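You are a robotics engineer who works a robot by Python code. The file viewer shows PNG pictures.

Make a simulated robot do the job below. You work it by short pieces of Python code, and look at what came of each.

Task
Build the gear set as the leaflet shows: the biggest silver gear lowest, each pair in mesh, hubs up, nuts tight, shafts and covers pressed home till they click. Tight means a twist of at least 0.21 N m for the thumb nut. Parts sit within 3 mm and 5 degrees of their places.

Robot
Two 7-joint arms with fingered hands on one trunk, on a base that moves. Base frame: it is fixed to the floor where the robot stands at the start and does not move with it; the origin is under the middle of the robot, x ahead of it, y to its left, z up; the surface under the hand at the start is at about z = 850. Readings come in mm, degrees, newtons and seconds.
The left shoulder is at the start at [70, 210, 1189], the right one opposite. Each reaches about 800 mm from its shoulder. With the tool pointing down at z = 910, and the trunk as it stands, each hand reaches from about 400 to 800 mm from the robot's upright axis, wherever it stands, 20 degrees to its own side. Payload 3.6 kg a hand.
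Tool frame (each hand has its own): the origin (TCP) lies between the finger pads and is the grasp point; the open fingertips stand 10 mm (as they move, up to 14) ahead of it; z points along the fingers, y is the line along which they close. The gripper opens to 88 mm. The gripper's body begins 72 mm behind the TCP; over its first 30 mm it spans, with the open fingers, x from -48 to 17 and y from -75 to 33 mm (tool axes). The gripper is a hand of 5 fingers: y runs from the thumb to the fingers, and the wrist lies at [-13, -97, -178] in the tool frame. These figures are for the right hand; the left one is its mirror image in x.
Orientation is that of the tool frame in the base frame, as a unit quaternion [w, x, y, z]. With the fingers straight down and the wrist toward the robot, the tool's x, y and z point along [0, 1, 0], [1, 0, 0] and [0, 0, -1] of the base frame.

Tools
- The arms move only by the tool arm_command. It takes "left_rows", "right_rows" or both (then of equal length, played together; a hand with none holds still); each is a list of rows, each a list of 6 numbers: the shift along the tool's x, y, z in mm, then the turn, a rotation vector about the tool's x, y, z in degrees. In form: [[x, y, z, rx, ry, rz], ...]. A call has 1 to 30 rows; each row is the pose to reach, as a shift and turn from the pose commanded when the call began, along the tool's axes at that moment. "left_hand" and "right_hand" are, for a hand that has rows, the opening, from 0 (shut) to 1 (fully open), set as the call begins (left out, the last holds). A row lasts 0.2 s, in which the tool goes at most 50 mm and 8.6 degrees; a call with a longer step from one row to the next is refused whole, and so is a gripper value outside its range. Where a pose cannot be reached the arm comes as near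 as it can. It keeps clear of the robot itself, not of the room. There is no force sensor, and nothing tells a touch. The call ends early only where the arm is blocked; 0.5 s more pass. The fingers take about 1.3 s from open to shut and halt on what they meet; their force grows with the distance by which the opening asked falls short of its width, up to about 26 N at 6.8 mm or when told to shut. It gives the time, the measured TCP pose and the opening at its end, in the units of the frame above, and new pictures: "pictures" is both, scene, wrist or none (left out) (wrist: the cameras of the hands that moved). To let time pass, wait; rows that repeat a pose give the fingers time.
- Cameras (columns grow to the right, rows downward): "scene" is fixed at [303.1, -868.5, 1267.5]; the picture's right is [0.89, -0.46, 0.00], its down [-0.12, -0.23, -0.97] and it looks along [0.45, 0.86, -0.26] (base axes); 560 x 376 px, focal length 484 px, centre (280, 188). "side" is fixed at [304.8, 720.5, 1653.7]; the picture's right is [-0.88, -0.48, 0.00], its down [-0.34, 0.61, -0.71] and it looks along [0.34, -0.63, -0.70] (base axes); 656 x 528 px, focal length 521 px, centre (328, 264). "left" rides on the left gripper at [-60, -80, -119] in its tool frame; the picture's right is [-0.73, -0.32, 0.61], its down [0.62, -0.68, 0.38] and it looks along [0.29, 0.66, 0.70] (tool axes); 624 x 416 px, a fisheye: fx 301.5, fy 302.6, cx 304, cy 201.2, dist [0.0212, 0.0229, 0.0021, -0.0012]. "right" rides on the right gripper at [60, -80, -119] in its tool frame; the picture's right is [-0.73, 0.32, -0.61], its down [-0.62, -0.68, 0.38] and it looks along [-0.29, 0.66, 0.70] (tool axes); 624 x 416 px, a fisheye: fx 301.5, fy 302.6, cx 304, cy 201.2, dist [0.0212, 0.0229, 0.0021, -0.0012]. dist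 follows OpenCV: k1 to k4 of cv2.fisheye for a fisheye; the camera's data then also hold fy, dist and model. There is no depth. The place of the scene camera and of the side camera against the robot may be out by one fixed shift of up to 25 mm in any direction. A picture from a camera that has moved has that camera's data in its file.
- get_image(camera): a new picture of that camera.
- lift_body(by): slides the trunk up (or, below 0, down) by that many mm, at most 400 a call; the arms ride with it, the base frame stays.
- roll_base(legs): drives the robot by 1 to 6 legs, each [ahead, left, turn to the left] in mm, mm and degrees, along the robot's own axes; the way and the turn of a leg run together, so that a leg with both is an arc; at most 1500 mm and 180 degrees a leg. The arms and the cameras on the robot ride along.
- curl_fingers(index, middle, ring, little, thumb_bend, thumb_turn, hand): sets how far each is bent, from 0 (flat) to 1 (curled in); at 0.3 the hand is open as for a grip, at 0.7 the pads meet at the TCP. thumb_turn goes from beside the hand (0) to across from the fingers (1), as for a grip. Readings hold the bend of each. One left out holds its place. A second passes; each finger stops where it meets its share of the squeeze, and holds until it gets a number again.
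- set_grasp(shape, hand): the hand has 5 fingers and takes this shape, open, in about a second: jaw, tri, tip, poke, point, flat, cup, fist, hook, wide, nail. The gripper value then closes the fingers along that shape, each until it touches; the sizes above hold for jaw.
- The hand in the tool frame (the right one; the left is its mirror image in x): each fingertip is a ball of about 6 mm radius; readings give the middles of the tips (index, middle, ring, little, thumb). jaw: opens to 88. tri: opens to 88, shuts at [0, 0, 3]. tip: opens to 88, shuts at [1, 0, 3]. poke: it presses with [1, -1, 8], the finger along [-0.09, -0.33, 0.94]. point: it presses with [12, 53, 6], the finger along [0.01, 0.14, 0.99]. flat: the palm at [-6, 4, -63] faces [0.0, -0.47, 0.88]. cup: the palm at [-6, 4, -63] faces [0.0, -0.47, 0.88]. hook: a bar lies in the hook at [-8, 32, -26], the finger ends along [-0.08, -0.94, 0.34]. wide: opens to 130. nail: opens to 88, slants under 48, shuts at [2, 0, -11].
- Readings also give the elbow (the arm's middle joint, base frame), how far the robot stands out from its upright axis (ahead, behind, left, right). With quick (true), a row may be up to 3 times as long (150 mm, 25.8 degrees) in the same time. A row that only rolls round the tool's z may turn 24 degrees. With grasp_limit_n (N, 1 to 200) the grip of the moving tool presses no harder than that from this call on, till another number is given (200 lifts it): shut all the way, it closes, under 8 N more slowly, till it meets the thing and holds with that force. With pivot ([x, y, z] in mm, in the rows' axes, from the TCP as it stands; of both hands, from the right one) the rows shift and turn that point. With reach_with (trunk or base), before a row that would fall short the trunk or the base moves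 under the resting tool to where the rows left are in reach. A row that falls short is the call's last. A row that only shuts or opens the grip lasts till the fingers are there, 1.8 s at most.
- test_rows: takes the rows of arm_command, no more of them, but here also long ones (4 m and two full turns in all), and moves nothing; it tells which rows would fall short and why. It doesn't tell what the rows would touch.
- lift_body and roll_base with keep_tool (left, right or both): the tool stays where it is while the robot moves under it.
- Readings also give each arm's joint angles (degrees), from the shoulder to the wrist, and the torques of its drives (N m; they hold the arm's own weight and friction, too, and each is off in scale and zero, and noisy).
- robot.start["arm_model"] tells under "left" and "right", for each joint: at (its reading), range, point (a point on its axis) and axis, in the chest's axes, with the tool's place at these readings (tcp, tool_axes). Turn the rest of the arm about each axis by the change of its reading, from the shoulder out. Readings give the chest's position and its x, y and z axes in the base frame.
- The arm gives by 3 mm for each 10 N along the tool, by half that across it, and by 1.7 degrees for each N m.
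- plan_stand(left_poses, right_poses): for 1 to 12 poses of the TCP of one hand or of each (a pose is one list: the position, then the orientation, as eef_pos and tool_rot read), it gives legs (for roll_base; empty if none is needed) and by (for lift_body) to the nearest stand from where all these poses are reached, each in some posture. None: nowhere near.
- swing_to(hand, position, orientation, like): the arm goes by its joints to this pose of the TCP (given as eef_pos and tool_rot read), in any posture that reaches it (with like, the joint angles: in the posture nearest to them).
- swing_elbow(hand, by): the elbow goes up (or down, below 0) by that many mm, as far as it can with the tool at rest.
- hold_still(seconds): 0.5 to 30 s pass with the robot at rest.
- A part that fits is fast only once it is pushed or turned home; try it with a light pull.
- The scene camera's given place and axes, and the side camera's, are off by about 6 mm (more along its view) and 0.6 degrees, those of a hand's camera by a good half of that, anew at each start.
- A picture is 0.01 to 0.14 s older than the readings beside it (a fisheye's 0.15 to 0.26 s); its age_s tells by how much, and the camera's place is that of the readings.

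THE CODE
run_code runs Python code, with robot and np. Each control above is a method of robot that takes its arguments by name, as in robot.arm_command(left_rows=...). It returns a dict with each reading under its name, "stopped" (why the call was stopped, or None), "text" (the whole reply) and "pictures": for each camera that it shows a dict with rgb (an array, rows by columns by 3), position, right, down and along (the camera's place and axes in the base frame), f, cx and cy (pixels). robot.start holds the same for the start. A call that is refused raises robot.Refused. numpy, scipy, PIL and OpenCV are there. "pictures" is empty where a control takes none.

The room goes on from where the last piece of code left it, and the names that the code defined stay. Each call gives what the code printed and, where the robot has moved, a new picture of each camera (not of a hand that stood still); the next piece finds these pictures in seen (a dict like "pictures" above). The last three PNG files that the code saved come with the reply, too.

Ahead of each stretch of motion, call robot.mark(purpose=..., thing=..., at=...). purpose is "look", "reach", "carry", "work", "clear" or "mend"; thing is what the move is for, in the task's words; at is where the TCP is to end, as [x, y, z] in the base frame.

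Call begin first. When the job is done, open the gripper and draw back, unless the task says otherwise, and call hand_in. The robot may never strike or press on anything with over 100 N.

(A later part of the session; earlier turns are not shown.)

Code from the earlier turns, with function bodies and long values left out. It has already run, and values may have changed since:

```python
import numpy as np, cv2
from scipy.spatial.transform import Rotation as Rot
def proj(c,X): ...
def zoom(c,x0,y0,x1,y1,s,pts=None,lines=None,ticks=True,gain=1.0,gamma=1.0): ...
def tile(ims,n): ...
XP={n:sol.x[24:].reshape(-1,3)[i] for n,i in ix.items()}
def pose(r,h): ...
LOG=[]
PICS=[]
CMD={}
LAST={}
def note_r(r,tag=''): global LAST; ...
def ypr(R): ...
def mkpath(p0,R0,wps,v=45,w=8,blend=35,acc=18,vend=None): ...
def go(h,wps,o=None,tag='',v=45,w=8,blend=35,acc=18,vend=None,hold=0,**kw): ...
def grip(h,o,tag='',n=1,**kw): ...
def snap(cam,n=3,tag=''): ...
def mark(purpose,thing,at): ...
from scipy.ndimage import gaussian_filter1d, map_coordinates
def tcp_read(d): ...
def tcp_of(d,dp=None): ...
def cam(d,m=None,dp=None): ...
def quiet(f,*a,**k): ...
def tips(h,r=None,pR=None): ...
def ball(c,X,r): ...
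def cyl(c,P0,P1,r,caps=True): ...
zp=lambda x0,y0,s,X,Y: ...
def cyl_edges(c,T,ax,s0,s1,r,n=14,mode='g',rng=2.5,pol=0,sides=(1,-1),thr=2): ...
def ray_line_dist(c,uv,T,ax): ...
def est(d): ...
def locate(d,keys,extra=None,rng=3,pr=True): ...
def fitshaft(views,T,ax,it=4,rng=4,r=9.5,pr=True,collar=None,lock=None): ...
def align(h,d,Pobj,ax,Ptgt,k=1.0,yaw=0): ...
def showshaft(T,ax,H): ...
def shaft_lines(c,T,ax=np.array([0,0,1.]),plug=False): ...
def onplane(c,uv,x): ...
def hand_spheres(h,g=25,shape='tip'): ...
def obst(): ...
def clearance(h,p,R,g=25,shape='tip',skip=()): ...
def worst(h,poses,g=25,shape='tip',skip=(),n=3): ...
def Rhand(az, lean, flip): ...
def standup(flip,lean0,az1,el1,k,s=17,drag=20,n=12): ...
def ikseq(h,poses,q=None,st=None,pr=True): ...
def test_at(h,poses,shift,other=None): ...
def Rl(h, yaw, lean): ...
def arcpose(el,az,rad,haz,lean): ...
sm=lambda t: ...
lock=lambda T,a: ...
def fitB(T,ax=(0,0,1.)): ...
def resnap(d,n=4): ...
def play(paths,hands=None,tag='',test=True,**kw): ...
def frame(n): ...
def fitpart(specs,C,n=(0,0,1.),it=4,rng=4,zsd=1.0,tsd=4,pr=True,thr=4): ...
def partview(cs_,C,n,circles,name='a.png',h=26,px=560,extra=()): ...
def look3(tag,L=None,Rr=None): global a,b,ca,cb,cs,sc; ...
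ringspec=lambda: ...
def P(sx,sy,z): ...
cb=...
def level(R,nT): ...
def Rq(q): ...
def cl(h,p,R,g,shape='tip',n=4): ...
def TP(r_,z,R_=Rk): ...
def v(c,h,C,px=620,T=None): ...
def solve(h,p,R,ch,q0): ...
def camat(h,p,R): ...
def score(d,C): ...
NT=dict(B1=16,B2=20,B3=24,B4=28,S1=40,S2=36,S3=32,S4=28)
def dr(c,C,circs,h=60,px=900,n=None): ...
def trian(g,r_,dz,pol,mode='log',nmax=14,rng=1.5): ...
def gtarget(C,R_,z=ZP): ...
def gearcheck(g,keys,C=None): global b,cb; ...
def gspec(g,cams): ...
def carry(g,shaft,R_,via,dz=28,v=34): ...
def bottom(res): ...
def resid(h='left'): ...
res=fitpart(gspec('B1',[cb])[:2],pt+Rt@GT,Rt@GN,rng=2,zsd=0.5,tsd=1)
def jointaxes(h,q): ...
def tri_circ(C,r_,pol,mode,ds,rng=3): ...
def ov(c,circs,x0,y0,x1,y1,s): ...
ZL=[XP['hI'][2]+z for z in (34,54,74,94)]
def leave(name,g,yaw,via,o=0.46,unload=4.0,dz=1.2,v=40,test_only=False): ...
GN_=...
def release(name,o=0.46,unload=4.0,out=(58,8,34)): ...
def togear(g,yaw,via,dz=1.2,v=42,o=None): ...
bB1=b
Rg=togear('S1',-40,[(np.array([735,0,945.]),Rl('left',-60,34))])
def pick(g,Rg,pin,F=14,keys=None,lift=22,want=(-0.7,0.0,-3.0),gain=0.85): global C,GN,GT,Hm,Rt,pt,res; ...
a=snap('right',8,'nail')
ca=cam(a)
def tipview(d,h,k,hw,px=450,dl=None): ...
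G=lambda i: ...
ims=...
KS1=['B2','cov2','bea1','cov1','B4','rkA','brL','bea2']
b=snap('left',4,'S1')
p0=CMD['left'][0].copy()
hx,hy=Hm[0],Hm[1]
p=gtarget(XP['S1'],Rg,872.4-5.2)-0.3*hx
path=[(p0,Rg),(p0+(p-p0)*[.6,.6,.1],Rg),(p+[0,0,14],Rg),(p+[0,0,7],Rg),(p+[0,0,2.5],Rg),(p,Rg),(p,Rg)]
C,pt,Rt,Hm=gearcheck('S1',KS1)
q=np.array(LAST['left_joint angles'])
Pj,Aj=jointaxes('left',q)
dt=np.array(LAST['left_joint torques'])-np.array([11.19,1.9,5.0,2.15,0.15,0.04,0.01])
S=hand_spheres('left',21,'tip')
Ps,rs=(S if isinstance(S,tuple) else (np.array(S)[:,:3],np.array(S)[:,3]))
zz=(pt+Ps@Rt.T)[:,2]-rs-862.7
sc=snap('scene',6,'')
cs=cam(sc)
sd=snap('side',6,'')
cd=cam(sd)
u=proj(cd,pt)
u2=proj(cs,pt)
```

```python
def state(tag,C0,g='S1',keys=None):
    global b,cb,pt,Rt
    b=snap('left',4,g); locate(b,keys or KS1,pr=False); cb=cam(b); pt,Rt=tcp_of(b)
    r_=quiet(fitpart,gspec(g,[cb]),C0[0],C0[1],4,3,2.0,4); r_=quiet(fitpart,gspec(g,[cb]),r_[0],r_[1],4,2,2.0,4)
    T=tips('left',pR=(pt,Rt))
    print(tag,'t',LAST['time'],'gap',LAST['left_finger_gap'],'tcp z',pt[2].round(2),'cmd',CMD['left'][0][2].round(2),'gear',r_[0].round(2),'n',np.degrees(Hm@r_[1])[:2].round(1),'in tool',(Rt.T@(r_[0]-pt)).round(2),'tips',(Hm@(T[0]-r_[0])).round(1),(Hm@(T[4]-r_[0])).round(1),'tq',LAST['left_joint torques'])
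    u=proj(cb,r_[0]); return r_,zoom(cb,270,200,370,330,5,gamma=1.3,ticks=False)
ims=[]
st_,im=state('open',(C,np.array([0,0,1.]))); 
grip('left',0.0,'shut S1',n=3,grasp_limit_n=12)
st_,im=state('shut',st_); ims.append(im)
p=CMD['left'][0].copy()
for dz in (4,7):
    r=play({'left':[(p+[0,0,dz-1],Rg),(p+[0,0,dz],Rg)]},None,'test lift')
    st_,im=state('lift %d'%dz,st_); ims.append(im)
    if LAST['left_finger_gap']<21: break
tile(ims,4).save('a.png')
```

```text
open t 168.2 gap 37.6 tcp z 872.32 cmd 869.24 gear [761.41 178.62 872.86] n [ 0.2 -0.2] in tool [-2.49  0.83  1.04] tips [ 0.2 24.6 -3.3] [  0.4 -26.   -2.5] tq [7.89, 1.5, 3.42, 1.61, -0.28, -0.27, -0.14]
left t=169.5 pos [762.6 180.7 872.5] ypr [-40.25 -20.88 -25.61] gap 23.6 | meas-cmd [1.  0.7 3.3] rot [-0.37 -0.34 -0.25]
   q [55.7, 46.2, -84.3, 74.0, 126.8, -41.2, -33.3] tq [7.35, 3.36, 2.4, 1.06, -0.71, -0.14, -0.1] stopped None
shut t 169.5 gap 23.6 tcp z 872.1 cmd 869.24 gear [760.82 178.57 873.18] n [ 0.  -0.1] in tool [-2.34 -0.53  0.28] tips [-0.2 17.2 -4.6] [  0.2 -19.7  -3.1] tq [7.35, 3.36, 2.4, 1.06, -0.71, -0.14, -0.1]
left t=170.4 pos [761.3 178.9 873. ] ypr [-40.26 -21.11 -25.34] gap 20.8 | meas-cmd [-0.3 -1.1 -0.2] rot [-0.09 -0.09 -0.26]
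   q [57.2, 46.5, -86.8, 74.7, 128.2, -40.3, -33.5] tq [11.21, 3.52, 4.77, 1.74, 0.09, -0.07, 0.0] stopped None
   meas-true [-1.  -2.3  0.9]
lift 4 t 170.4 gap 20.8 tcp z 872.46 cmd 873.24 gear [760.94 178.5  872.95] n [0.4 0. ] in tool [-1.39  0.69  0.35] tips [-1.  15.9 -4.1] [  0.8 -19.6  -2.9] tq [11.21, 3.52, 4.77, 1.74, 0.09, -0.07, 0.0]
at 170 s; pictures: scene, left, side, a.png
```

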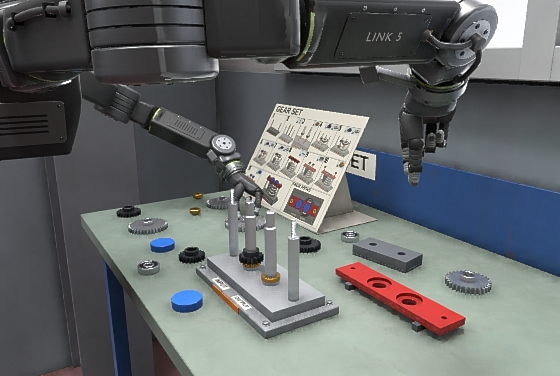

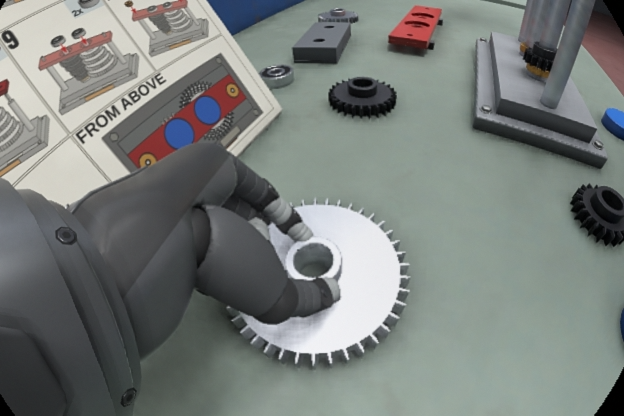

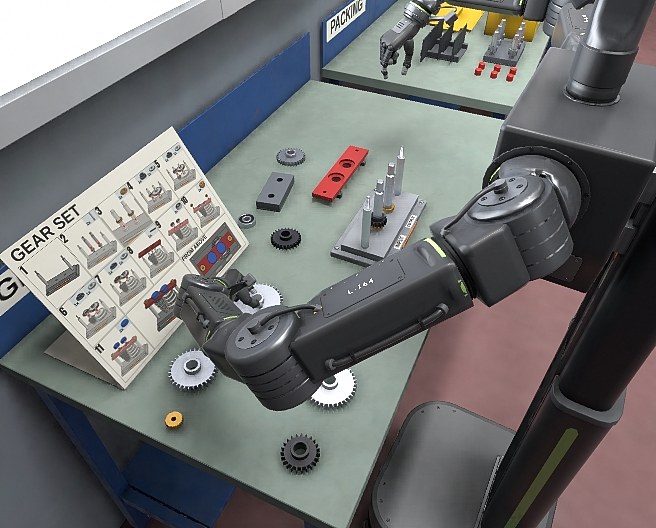

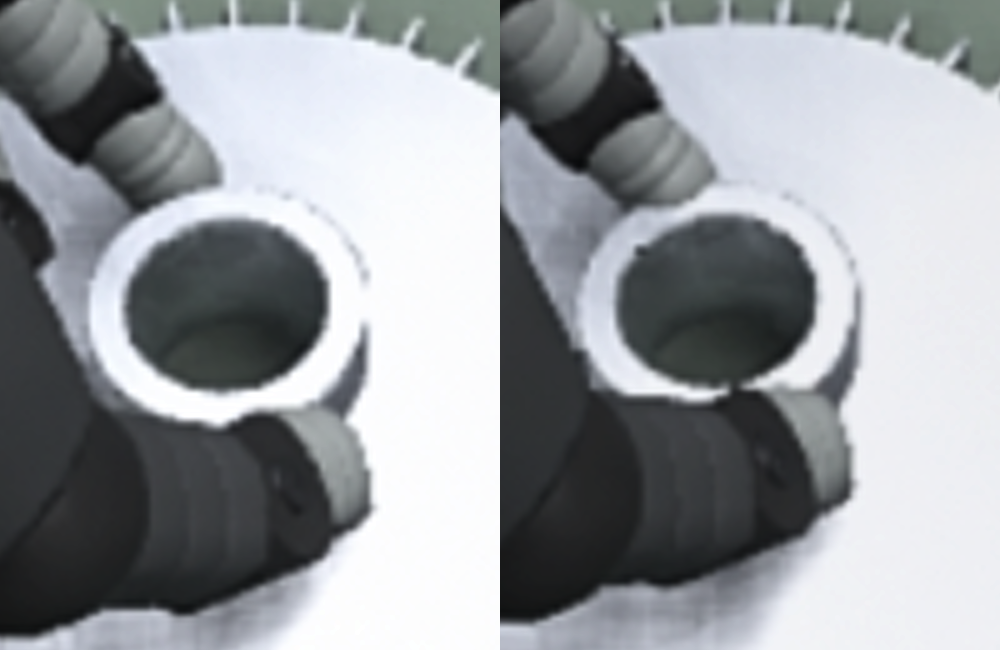

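```python
print(type(LOG[0]),len(LOG))
for e in LOG:
    tag,r_=(e[0],e[1]) if isinstance(e,(tuple,list)) else ('',e)
    if not isinstance(r_,dict): tag,r_=r_,tag
    if isinstance(r_,dict) and 'left_finger_gap' in r_:
        for h in ['left','right']:
            if r_[h+'_finger_gap']<34 : print(r_['time'],tag,h,r_[h+'_shape'],r_[h+'_finger_gap'],r_[h+'_fingertips'][0],r_[h+'_fingertips'][4],r_[h+'_bend'][0],r_[h+'_bend'][4],r_[h+'_joint torques'][0])
```

```text
<class 'tuple'> 83
12.6 grip shB right tri 12.7 [7.5, 10.2, 2.8] [1.4, -11.4, 1.7] 0.66 0.65 18.56
14.0 lift shB right tri 7.5 [5.4, -1.3, -0.6] [-2.5, -4.3, -0.3] 0.73 0.67 19.75
17.9 carry shB right tri 0.3 [6.6, -1.3, 1.7] [0.1, 8.6, -3.3] 0.71 0.75 11.04
25.0 grip shA right tip 13.8 [1.9, 10.0, 3.0] [-0.2, -11.8, 1.7] 0.67 0.63 17.47
26.4 lift shA right tip 13.2 [1.9, 10.0, 3.0] [-0.2, -11.8, 1.7] 0.67 0.63 19.84
27.9 hold right tip 13.2 [1.9, 10.0, 3.0] [-0.2, -11.8, 1.7] 0.67 0.63 19.28
32.0 carry shA right tip 13.1 [1.9, 10.0, 3.0] [-0.2, -11.8, 1.7] 0.67 0.63 11.93
32.8 align shA right tip 13.1 [1.9, 10.0, 3.0] [-0.2, -11.8, 1.7] 0.67 0.63 12.01
34.8 insert shA right tip 13.1 [1.9, 10.0, 3.0] [-0.2, -11.8, 1.7] 0.67 0.63 12.0
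36.6 press shA right tip 9.2 [1.5, 8.8, 2.4] [-0.6, -10.1, 0.6] 0.67 0.64 5.42
37.8 pull shA right tip 8.2 [1.5, 8.8, 2.4] [-0.5, -10.5, 2.6] 0.67 0.64 13.59
47.4 to fallen left tip 32.7 [0.3, 23.9, 4.4] [-0.6, -23.6, 3.0] 0.54 0.55 11.74
48.8 down fallen left tip 32.7 [0.3, 23.9, 4.4] [-0.6, -23.6, 3.0] 0.54 0.55 10.61
49.5 settle left tip 32.7 [0.3, 23.9, 4.4] [-0.6, -23.6, 3.0] 0.54 0.55 10.59
51.2 grip fallen left tip 10.7 [-1.7, 8.2, 2.6] [1.0, -12.1, 1.9] 0.68 0.64 10.28
54.6 standup1 left tip 10.9 [-9.9, 10.6, 3.8] [0.2, -8.1, 0.9] 0.65 0.64 14.6
55.5 ease left tip 11.6 [-1.0, 9.8, 3.5] [-2.6, -11.9, 1.7] 0.66 0.64 14.43
59.3 standup2 left tip 11.0 [-0.4, 11.2, 2.4] [-1.5, -12.4, 1.7] 0.65 0.64 16.74
61.3 hold left tip 11.1 [-0.7, 9.9, 3.1] [0.0, -12.8, 2.6] 0.65 0.64 16.25
63.2 align shB left tip 12.2 [-0.7, 9.9, 3.1] [-1.0, -11.8, 2.3] 0.65 0.64 16.41
65.3 align shB left tip 11.2 [-0.7, 9.9, 3.1] [-0.2, -11.9, 2.1] 0.66 0.64 16.13
67.3 insert shB left tip 11.2 [-0.7, 9.9, 3.1] [-0.2, -11.9, 2.1] 0.65 0.64 15.8
69.5 upright shB left tip 11.3 [-0.7, 9.9, 3.1] [-1.5, -11.8, 3.0] 0.66 0.64 15.85
71.6 press shB left tip 10.2 [-1.4, 7.9, 2.5] [0.5, -11.4, 2.3] 0.67 0.64 8.67
73.3 pull shB left tip 8.8 [-1.4, 7.9, 2.5] [-1.5, -11.9, 2.5] 0.66 0.64 17.38
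83.3 grip ring1 left tip 28.2 [-0.2, 19.1, 3.1] [-0.6, -21.6, 2.0] 0.58 0.56 13.32
84.6 lift ring1 left tip 28.2 [-0.2, 19.1, 3.1] [-0.6, -21.6, 2.0] 0.57 0.56 14.04
87.7 ring1 to O left tip 24.4 [0.1, 18.9, 3.5] [-0.2, -19.4, 3.1] 0.58 0.59 14.79
90.7 to ring1 again left tip 24.4 [0.1, 18.9, 3.5] [-0.2, -19.4, 3.1] 0.58 0.59 11.09
96.1 shut ring1 left nail 27.4 [-0.7, 19.1, -9.6] [-2.7, -21.0, -10.9] 0.69 0.5 11.54
97.6 lift ring1 left nail 27.2 [-0.7, 19.1, -9.6] [-2.7, -21.0, -10.9] 0.69 0.5 12.4
100.8 carry ring1 left nail 26.2 [-0.7, 19.1, -9.6] [-0.9, -20.9, -10.5] 0.7 0.5 12.61
102.4 ring1 on left nail 26.1 [-0.7, 19.1, -9.6] [-0.9, -20.9, -10.5] 0.7 0.5 12.66
103.2 ring1 down left nail 26.1 [-0.7, 19.1, -9.6] [-0.9, -20.9, -10.5] 0.7 0.5 11.43
118.9 shut ring2 left nail 27.8 [-1.3, 19.3, -9.9] [-1.2, -21.5, -11.0] 0.69 0.49 8.0
120.3 lift ring2 left nail 26.9 [-1.5, 19.1, -11.0] [-1.2, -21.5, -11.0] 0.7 0.49 9.55
126.5 carry ring2 left nail 25.4 [-1.6, 17.7, -9.5] [-0.9, -20.4, -11.1] 0.7 0.5 13.83
128.1 ring2 on left nail 14.9 [-1.8, 11.5, -10.1] [-2.5, -13.1, -11.9] 0.73 0.5 12.88
145.7 shut B1 left tip 25.4 [0.1, 17.5, 3.9] [-0.1, -19.9, 2.0] 0.59 0.58 8.75
147.2 lift B1 left tip 24.2 [0.1, 16.5, 2.9] [0.1, -18.6, 1.9] 0.59 0.59 9.63
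151.0 carry B1 left tip 24.2 [0.1, 16.5, 2.9] [0.1, -18.6, 1.9] 0.59 0.59 13.54
152.5 B1 to step left tip 24.2 [0.1, 16.5, 2.9] [0.1, -18.6, 1.9] 0.59 0.59 12.88
153.7 B1 past step left tip 23.8 [0.1, 16.5, 2.9] [0.1, -18.6, 1.9] 0.59 0.59 12.96
155.5 B1 seat left tip 23.8 [0.1, 16.5, 2.9] [0.1, -18.6, 1.9] 0.59 0.59 8.87
162.2 shut S1 left tip 24.0 [-1.6, 15.6, 3.0] [-1.4, -20.3, 3.0] 0.6 0.58 10.42
164.1 lift S1 left tip 0.0 [-2.4, 1.7, 3.3] [0.9, -6.9, 2.8] 0.69 0.7 11.2
169.5 shut S1 left tip 23.6 [0.1, 16.6, 4.3] [-0.5, -20.3, 2.6] 0.59 0.58 7.35
170.4 test lift left tip 20.8 [0.1, 16.6, 4.3] [0.9, -18.9, 2.2] 0.59 0.59 11.21
at 170 s; pictures: none, as the robot has not moved
```

```python
for dz in (7,11):
    r=play({'left':[(p+[0,0,dz-1.5],Rg),(p+[0,0,dz],Rg)]},None,'test lift')
    st_,im=state('lift %d'%dz,(st_[0]+[0,0,2],st_[1])); ims.append(im); print(LAST['left_fingertips'][0],LAST['left_fingertips'][4])
    if LAST['left_finger_gap']<18: break
tile(ims,4).save('a.png')
```

```text
left t=171.5 pos [761.4 180.9 873.7] ypr [-40.29 -21.16 -25.24] gap 21.4 | meas-cmd [-0.2  0.9 -2.5] rot [ 0.01 -0.04 -0.29]
   q [57.5, 46.7, -87.0, 75.2, 127.9, -40.2, -32.9] tq [13.08, 2.12, 7.4, 2.69, 0.82, -0.01, 0.13] stopped None
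   meas-true [-0.9 -0.3 -1.4]
lift 7 t 171.5 gap 21.4 tcp z 873.7 cmd 876.24 gear [761.15 178.45 872.98] n [0.4 0.1] in tool [-0.74  0.87  1.37] tips [-1.3 15.9 -1.3] [  0.9 -19.8  -1.6] tq [13.08, 2.12, 7.4, 2.69, 0.82, -0.01, 0.13]
[-1.1, 16.8, 3.2] [0.9, -18.9, 2.2]
left t=172.2 pos [762.2 180.4 876.9] ypr [-40.15 -21.14 -25.28] gap 21.6 | meas-cmd [ 0.6  0.4 -3.3] rot [ 0.02  0.   -0.15]
   q [57.9, 47.1, -87.0, 75.8, 127.6, -40.2, -32.2] tq [14.93, 2.67, 7.95, 3.2, 1.01, 0.04, 0.22] stopped None
   meas-true [-0.1 -0.8 -2.2]
lift 11 t 172.2 gap 21.6 tcp z 876.15 cmd 880.24 gear [761.88 178.99 874.92] n [1.7 1. ] in tool [-0.29  0.65  1.69] tips [-1.5 16.2 -0.8] [  0.7 -19.5  -1.1] tq [14.93, 2.67, 7.95, 3.2, 1.01, 0.04, 0.22]
[-1.1, 16.8, 3.2] [0.9, -18.9, 2.2]
at 172 s; pictures: scene, left, side, a.png
```

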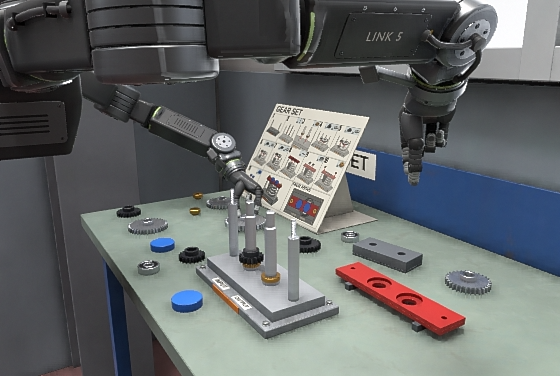

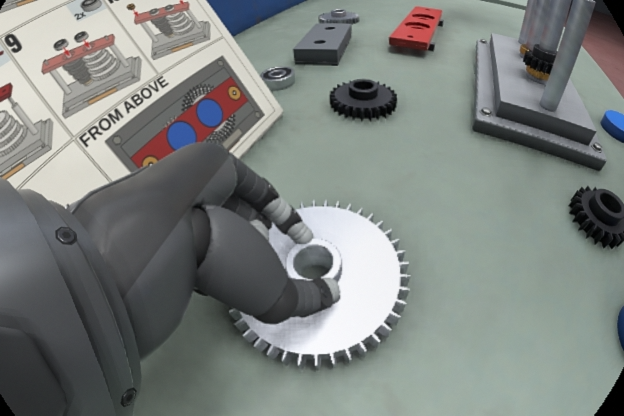

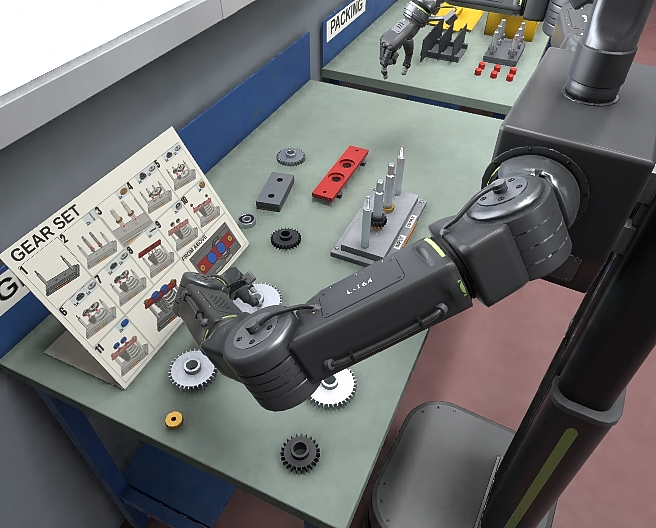

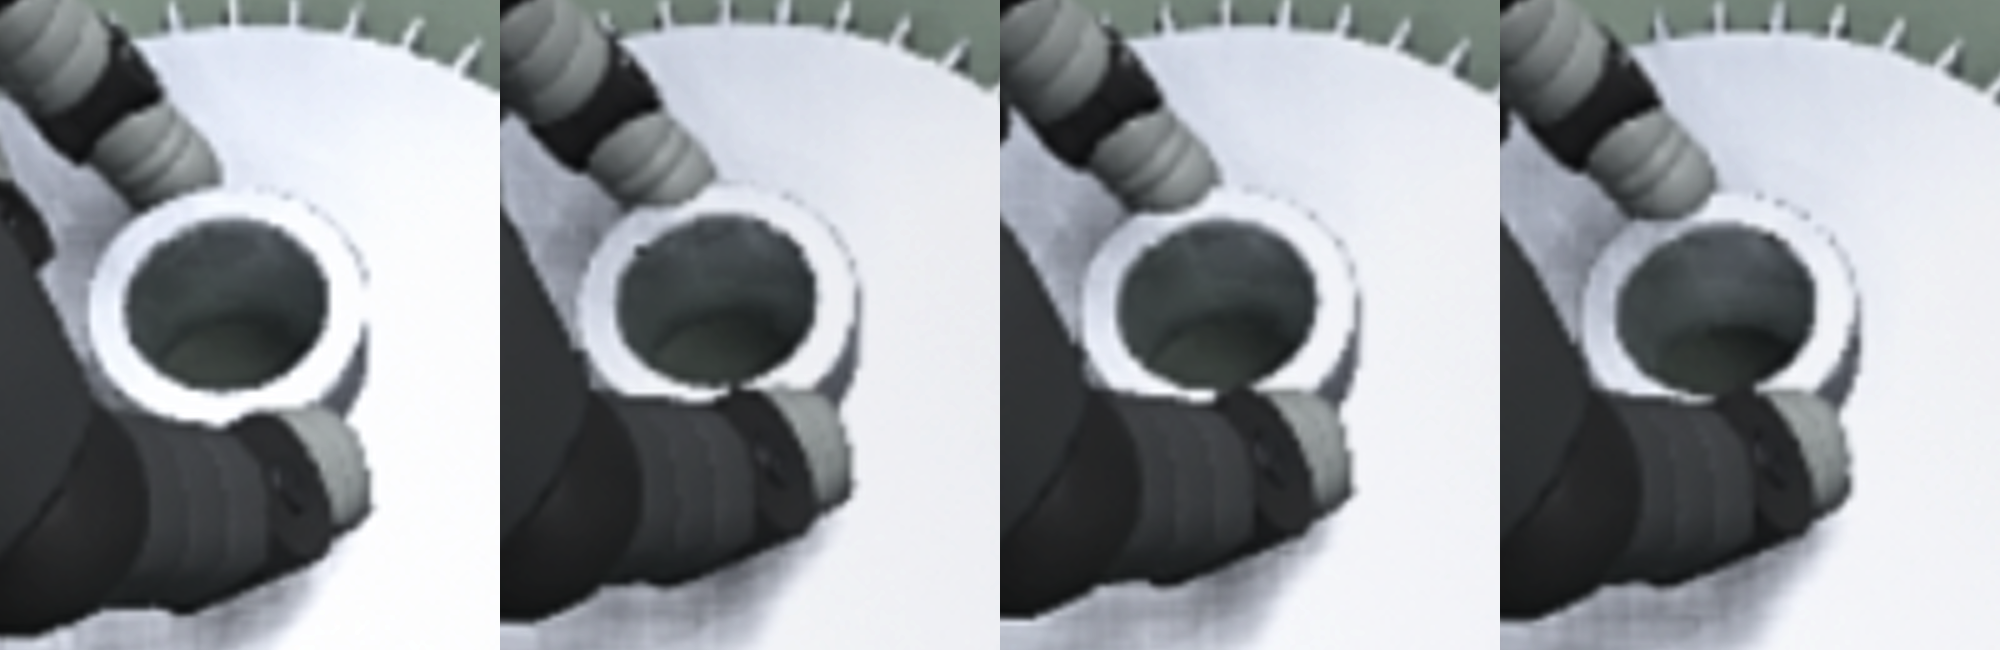

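```python
r=robot.hold_still(seconds=2.0); note_r(r,'hold')
st_,im=state('hold',st_); ims.append(im); print(LAST['left_fingertips'][0],LAST['left_fingertips'][4])
tile(ims[-3:],3).save('a.png')
```

```text
hold t 174.2 gap 21.6 tcp z 877.19 cmd 880.24 gear [761.6  178.26 876.22] n [1.9 2. ] in tool [-0.77  0.69  1.69] tips [-1.1 16.1 -1.1] [ -0.8 -19.9  -1.2] tq [14.46, 2.37, 7.94, 3.01, 1.05, 0.0, 0.2]
[-1.1, 16.8, 3.2] [-0.8, -19.2, 3.1]
at 174 s; pictures: scene, side, a.png
```

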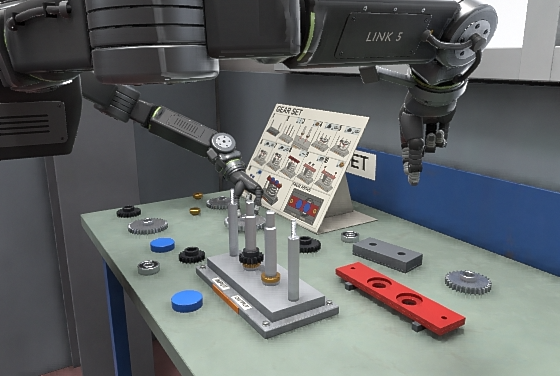

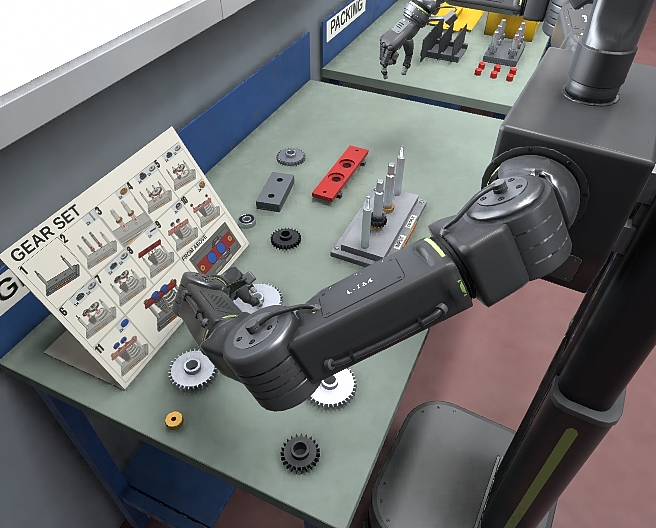

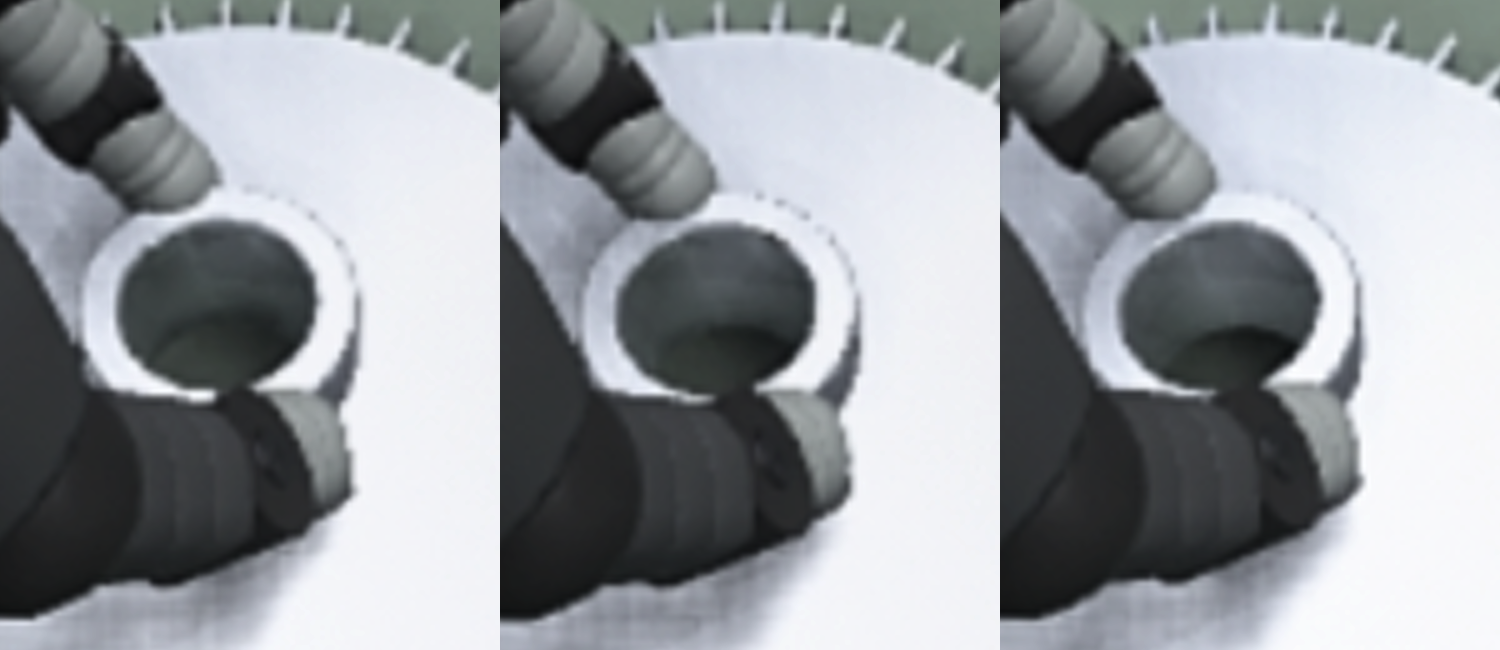

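```python
XP['S1_0']=XP.pop('S1')
GT=Rt.T@(st_[0]-pt); GN=Rt.T@st_[1]
p0=CMD['left'][0].copy(); R1=Rl('left',-62,34)
mark('carry',GN_['S1'],XP['hO']*[1,1,0]+[0,0,ZL[0]])
wps=[(p0+[0,-3,9],Rg),(np.array([728,45,p0[2]+11]),R1)]
r=go('left',wps,None,'low carry S1',v=22,w=4,acc=5,blend=8,hold=1)
pt,Rt=pose(LAST,'left'); hx=np.cross([0,0,1.],Rt[:,1]); hx/=np.linalg.norm(hx); Hm=np.array([hx,np.cross(hx,[0,0,1.]),[0,0,1.]])
st_,im=state('low',(pt+Rt@GT,Rt@GN),keys=['B4','cov1','rkA','rkB','brL','brR','boL','boR','bea1','B2','bea2']); ims.append(im); print(LAST['left_fingertips'][0],LAST['left_fingertips'][4])
tile(ims[-3:],3).save('a.png')
```

```text
left t=177.7 pos [729.2  47.4 890.3] ypr [-61.88 -29.79 -15.44] gap 21.6 | meas-cmd [ 1.2  2.4 -0.9] rot [-0.18  0.25  0.12]
   q [63.1, 29.9, -91.2, 73.5, 122.9, -47.8, -31.7] tq [16.0, -0.16, 7.97, 3.45, 1.19, 0.05, 0.21] stopped None
   meas-true [0.5 1.3 0.2]
low t 177.7 gap 21.6 tcp z 890.38 cmd 891.24 gear [728.1   44.63 889.61] n [1.5 2.3] in tool [-0.88  0.64  1.53] tips [-1.1 16.2 -1.3] [ -0.8 -19.8  -1.3] tq [16.0, -0.16, 7.97, 3.45, 1.19, 0.05, 0.21]
[-1.1, 16.8, 3.2] [-0.8, -19.2, 3.1]
at 178 s; pictures: scene, left, side, a.png
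```

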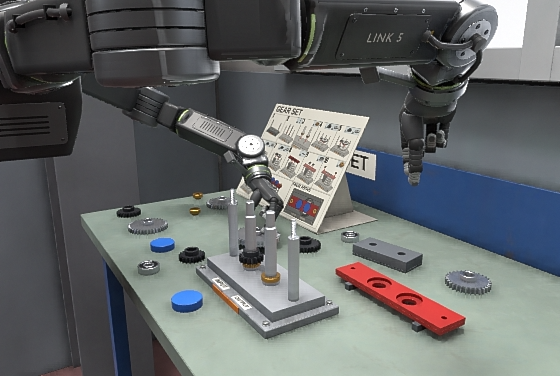

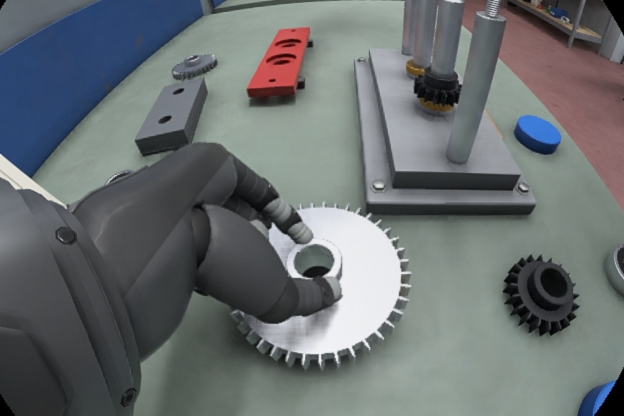

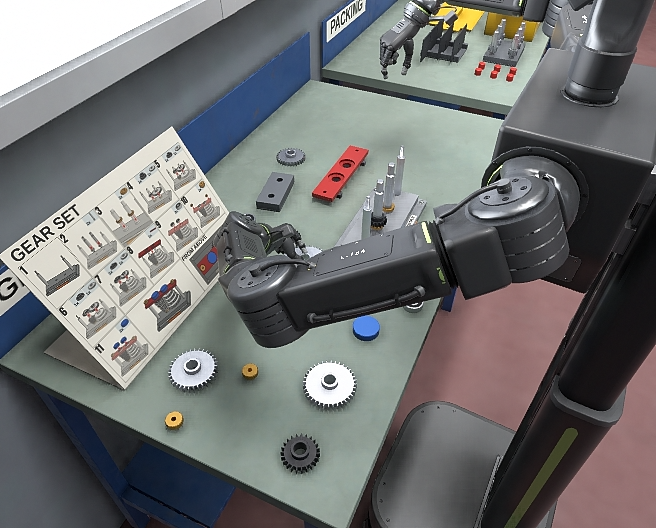

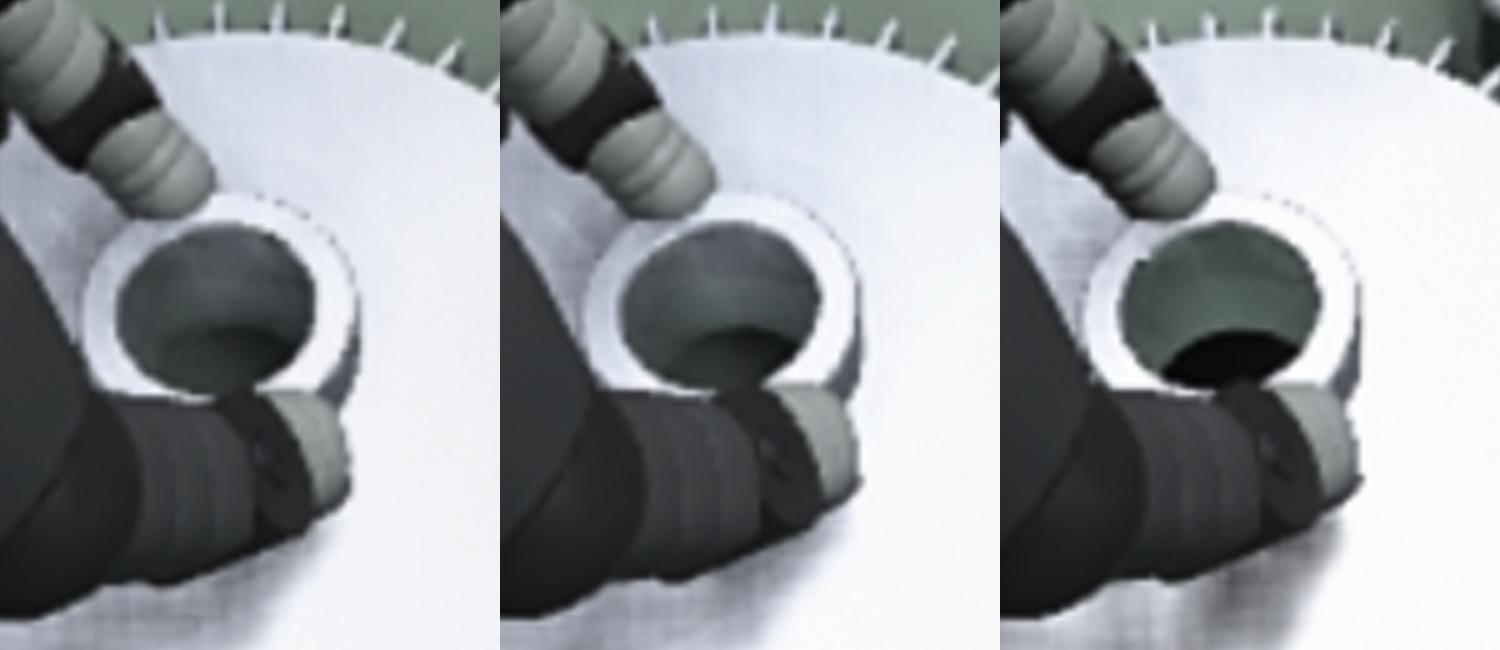

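```python
def gpts(C,n,r_,ang,dz):
    M=level(np.eye(3),n).T   # z -> n
    ang=np.radians(np.asarray(ang,float))
    return C+(np.stack([r_*np.cos(ang),r_*np.sin(ang),dz+0*ang],-1))@M.T
def gray(c,X_):
    u=proj(c,X_); im=np.asarray(c['rgb'],float).mean(-1)
    return map_coordinates(im,[u[:,1],u[:,0]],order=1,mode='nearest')
def phase(c,C,g,n=np.array([0,0,1.]),a0=0,a1=360,view=True,dz=-9.8):
    N=NT[g]; P_=360/N; rr=N*1.25-3.125; ph=np.arange(0,P_,P_/60); ks=np.arange(N)*P_
    sc_=[]
    for f_ in ph:
        an=(f_+ks); an=an[((an-a0)%360)<(a1-a0)]; s=0
        for r_ in (rr+1.0,rr+1.8,rr+2.6):
            w=np.degrees(1.9/r_)
            m=np.log(gray(c,gpts(C,n,r_,an,dz))+5); l=np.log(gray(c,gpts(C,n,r_,an-w,dz))+5); q_=np.log(gray(c,gpts(C,n,r_,an+w,dz))+5)
            s=s+m-np.maximum(l,q_)*0.5-(l+q_)/4
        sc_.append(np.mean(s))
    f_=ph[int(np.argmax(sc_))]
    im=None
    if view:
        an=f_+ks; lines=[proj(c,np.array([gpts(C,n,rr+5.6,[x],dz)[0],gpts(C,n,rr+8.5,[x],dz)[0]])) for x in an]+[proj(c,np.array([gpts(C,n,rr-2.5,[x],dz)[0],gpts(C,n,rr-.3,[x],dz)[0]])) for x in an]
        uu=proj(c,gpts(C,n,rr+10,np.arange(0,360,10),dz)); u=uu.mean(0); h=int(np.ptp(uu,axis=0).max()/2)+1
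        im=zoom(c,int(u[0])-h,int(u[1])-h,int(u[0])+h,int(u[1])+h,330/h,lines=lines,gamma=.6 if g[0]=='B' else 1.2,ticks=False)
    print(g,'phase',round(f_,2),'pitch',round(P_,2),'score',round(max(sc_),2))
    return f_,im
def facing(c,C,half=75):
    v_=np.array(c['position'])-C; a_=np.degrees(np.arctan2(v_[1],v_[0])); return dict(a0=a_-half,a1=a_+half)
CI=lambda k:np.r_[XP['hI'][:2],ZL[k]]
CO=lambda k:np.r_[XP['hO'][:2],ZL[k]]
c1=cam(bB1); fB,i1=phase(c1,CI(0),'B1',**facing(c1,CI(0),90))
fB2,i2=phase(cb,CI(0),'B1',**facing(cb,CI(0),70))
fS,i3=phase(cb,st_[0],'S1',st_[1],a0=90,a1=290)
tile([i1,i2,i3],3).save('a.png')
```

```text
B1 phase 0.38 pitch 22.5 score 1.12
B1 phase 4.12 pitch 22.5 score 0.1
S1 phase 1.65 pitch 9.0 score 2.07
at 178 s; pictures: a.png
```

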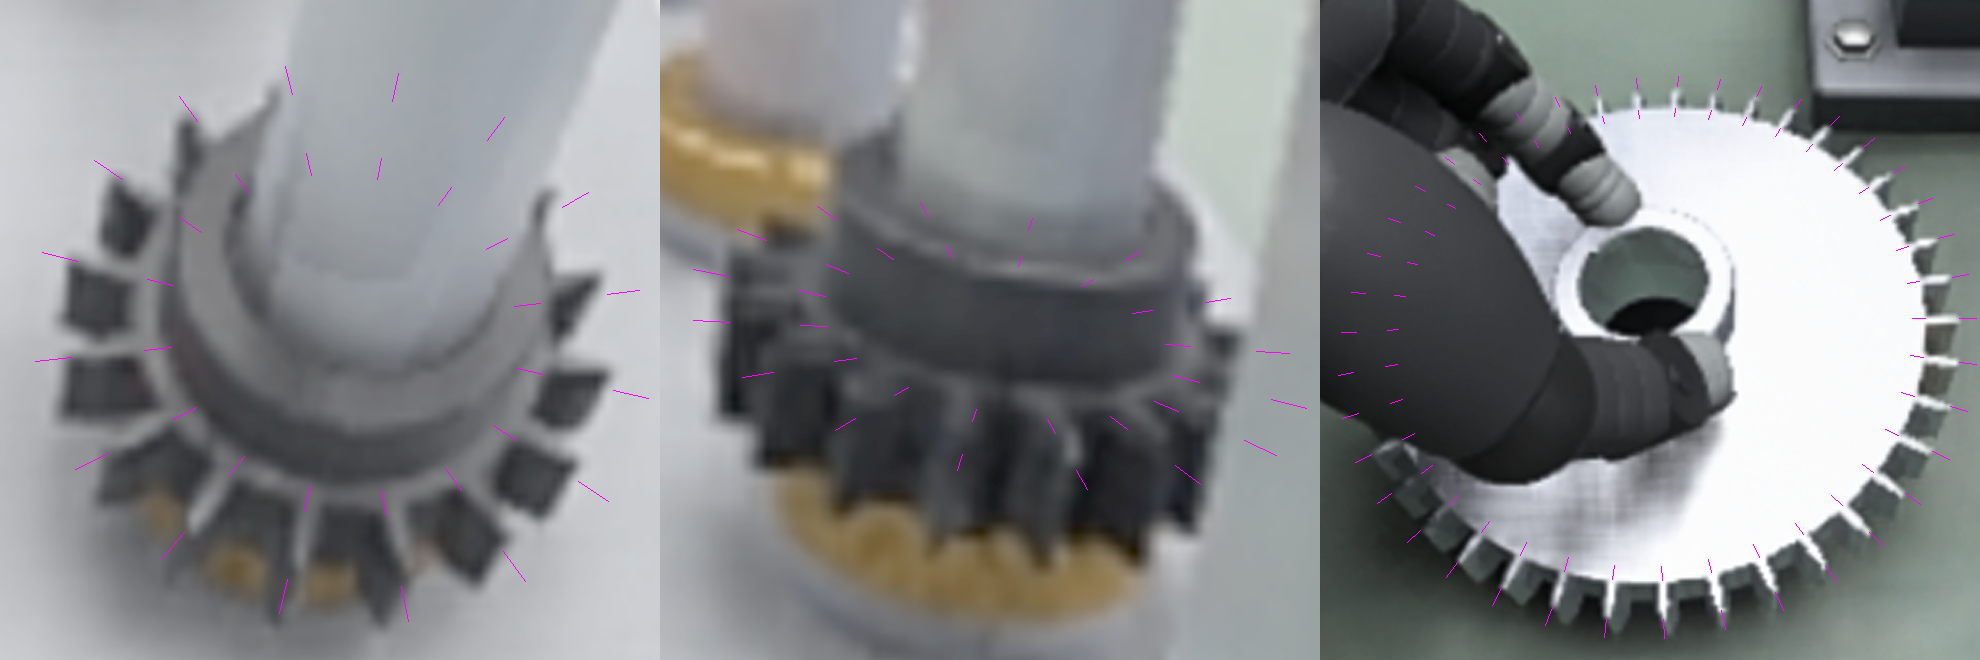

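```python
thIO=np.degrees(np.arctan2(*(XP['hO']-XP['hI'])[[1,0]])); thOI=thIO+180
def mesh_err(fB,fS,k):
    PB,PS=360/NT['B%d'%k],360/NT['S%d'%k]
    u=((fB-thIO)/PB+(fS-thOI)/PS-0.5+0.5)%1-0.5
    return u   # in pitches; 0 is ideal
def Rz(a_): return Rot.from_euler('z',a_,degrees=True).as_matrix()
u=mesh_err(fB,fS,1); dy=-u*9; dy=dy+9*np.round((-10-dy)/9); print(u,dy)
GT=Rt.T@(st_[0]-pt); GN=Rt.T@st_[1]
RS=level(Rz(dy)@CMD['left'][1],GN); print(ypr(RS))
tgt=XP['tO']+[0,0,29.5]-RS@GT
CMD['left']=(np.r_[pt[:2]*.5+CMD['left'][0][:2]*.5,CMD['left'][0][2]],CMD['left'][1])
p0,R0=CMD['left']
wps=[(np.array([724,10,915.]),R0),(np.array([720,-110,1005.]),RS),(np.array([715,-172,1046.]),RS),(tgt+[14,2,3],RS),(tgt,RS)]
path=mkpath(p0,R0,wps,v=26,w=4,acc=5,blend=30)
for p,R in path:
    gc=p+R@GT; print(gc.round(),[round(float(np.linalg.norm(gc[:2]-XP[k][:2])-52.5-9),1) for k in ['pLs','hI','hO','pRs']],round(gc[2]-20-1011.6,1))
```

```text
0.11809977088910362 -10.062897938001932
[-72.08769466 -30.30964088 -11.482573  ]
[727.  40. 893.] [70.6, 124.5, 186.5, 251.6] -138.5
[726.  32. 898.] [64.4, 117.1, 178.7, 243.7] -133.2
[724.  21. 906.] [55.5, 106.1, 167.1, 231.9] -125.3
[723.   5. 917.] [45.2, 92.2, 152.1, 216.5] -114.4
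[722. -14. 931.] [35.2, 76.1, 134.1, 197.9] -100.2
[721. -34. 946.] [28.3, 60.5, 115.9, 178.8] -85.3
[721. -54. 961.] [25.5, 46.3, 98.0, 159.8] -70.4
[720. -74. 976.] [27.2, 34.2, 80.7, 141.0] -55.5
[719. -93. 991.] [33.1, 24.9, 64.1, 122.3] -40.7
[ 718. -114. 1005.] [42.4, 19.2, 48.2, 103.6] -26.2
[ 717. -134. 1019.] [54.4, 18.0, 33.3, 84.7] -12.2
[ 715. -154. 1033.] [68.1, 21.3, 20.3, 66.0] 1.1
[ 706. -171. 1042.] [76.1, 21.1, 5.4, 47.4] 10.0
[ 688. -181. 1045.] [77.4, 15.1, -14.3, 29.8] 13.0
[ 670. -187. 1044.] [76.9, 9.8, -33.3, 17.7] 12.7
[ 657. -191. 1044.] [77.8, 8.6, -47.5, 10.9] 12.1
[ 647. -192. 1042.] [78.2, 8.3, -56.8, 8.7] 10.4
[ 643. -193. 1041.] [78.5, 8.5, -61.5, 8.2] 9.5
at 178 s; pictures: none, as the robot has not moved
```

```python
r=play({'left':path+[path[-1]]},None,'carry S1')
print(LAST['left_fingertips'][0],LAST['left_fingertips'][4])
def setH():
    global Hm
    R_=CMD['left'][1]; hx=np.cross([0,0,1.],R_[:,1]); hx/=np.linalg.norm(hx); Hm=np.array([hx,np.cross(hx,[0,0,1.]),[0,0,1.]])
def measure(g,sh,keys,specs=None,ph=True,other=None):
    global pt,Rt,res,fG
    look3(g,L=keys); pt,Rt=tcp_of(b); setH()
    sp=specs or (lambda:gspec(g,[cb]))
    res,_=quiet(fitpart,sp(),pt+Rt@GT,Rt@GN,4,2.5,0.7,3),None; res=fitpart(sp(),res[0],res[1],4,1.5,0.7,3)
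    top=res[0]-XP['t'+sh]; bot=top-20*res[1]
    print('top',top.round(2),'bottom',bot.round(2),'tilt',np.degrees(res[1][:2]).round(2),'in tool',(Rt.T@(res[0]-pt)).round(2),'gap',LAST['left_finger_gap'],'resid',resid().round(1))
    rr=NT[g]*1.25
    partview([cb,ca,cs],res[0],res[1],[(15,0),(rr-3.125,-10),(rr+2.5,-20)],'a.png',h=rr+20,px=620)
    if ph:
        fG,im=phase(cb,res[0],g,res[1],a0=90,a1=280); ims_=[im]
        if other:
            g2,C2_,kw=other; f2,im2=phase(cb,C2_,g2,**kw); ims_.append(im2)
        tile(ims_,2).save('b.png')
measure('S1','O',['pRs','tI','cov1','brL','brR','boL','boR'],other=('B1',CI(0),dict(a0=0,a1=360)))
print('mesh err',mesh_err(fB,fG,1))
```

```text
left t=181.7 pos [ 644.2 -191.2 1042.4] ypr [-72.05 -30.46 -11.49] gap 0.3 | meas-cmd [0.2 0.7 0.6] rot [0.01 0.16 0.03]
   q [81.5, 2.2, -95.7, 80.4, 115.1, -41.0, 0.9] tq [13.37, -2.21, 6.49, 1.47, 0.19, 0.35, 0.04] stopped None
   meas-true [0.1 0.  1.7]
[-0.8, 3.0, 3.0] [1.6, -3.1, 1.9]
locate right ['brL', 'brR', 'boL', 'boR', 'rkA', 'rkB', 'S4', 'B4', 'cov1', 'bea2', 'bea1'] dp [-0.18 -0.07  0.38  0.01  0.11  0.09] max res px 0.38 tcp [ 738.55 -408.49 1110.25] [55.05 -0.17  0.17]
locate left ['pRs', 'tI', 'cov1', 'brL'] dp [ 0.53  0.92 -0.1   0.05  0.03  0.  ] max res px 0.2 tcp [ 644.26 -190.33 1042.12] [-72.07 -30.52 -11.45]
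part [ 644.79 -190.44 1041.36] tilt [-1.11  8.78] inliers [16, 1, 7] bias [ 0.11 -0.04  0.04]
top [ 2.12  2.55 29.8 ] bottom [ 2.51 -0.51 10.05] tilt [-1.11  8.78] in tool [0.81 0.24 0.39] gap 0.3 resid [0.2 0.7 0.6]
S1 phase 8.1 pitch 9.0 score 0.0
B1 phase 15.38 pitch 22.5 score 0.13
mesh err -0.1652335624442296
at 182 s; pictures: scene, left, side, a.png, b.png
```

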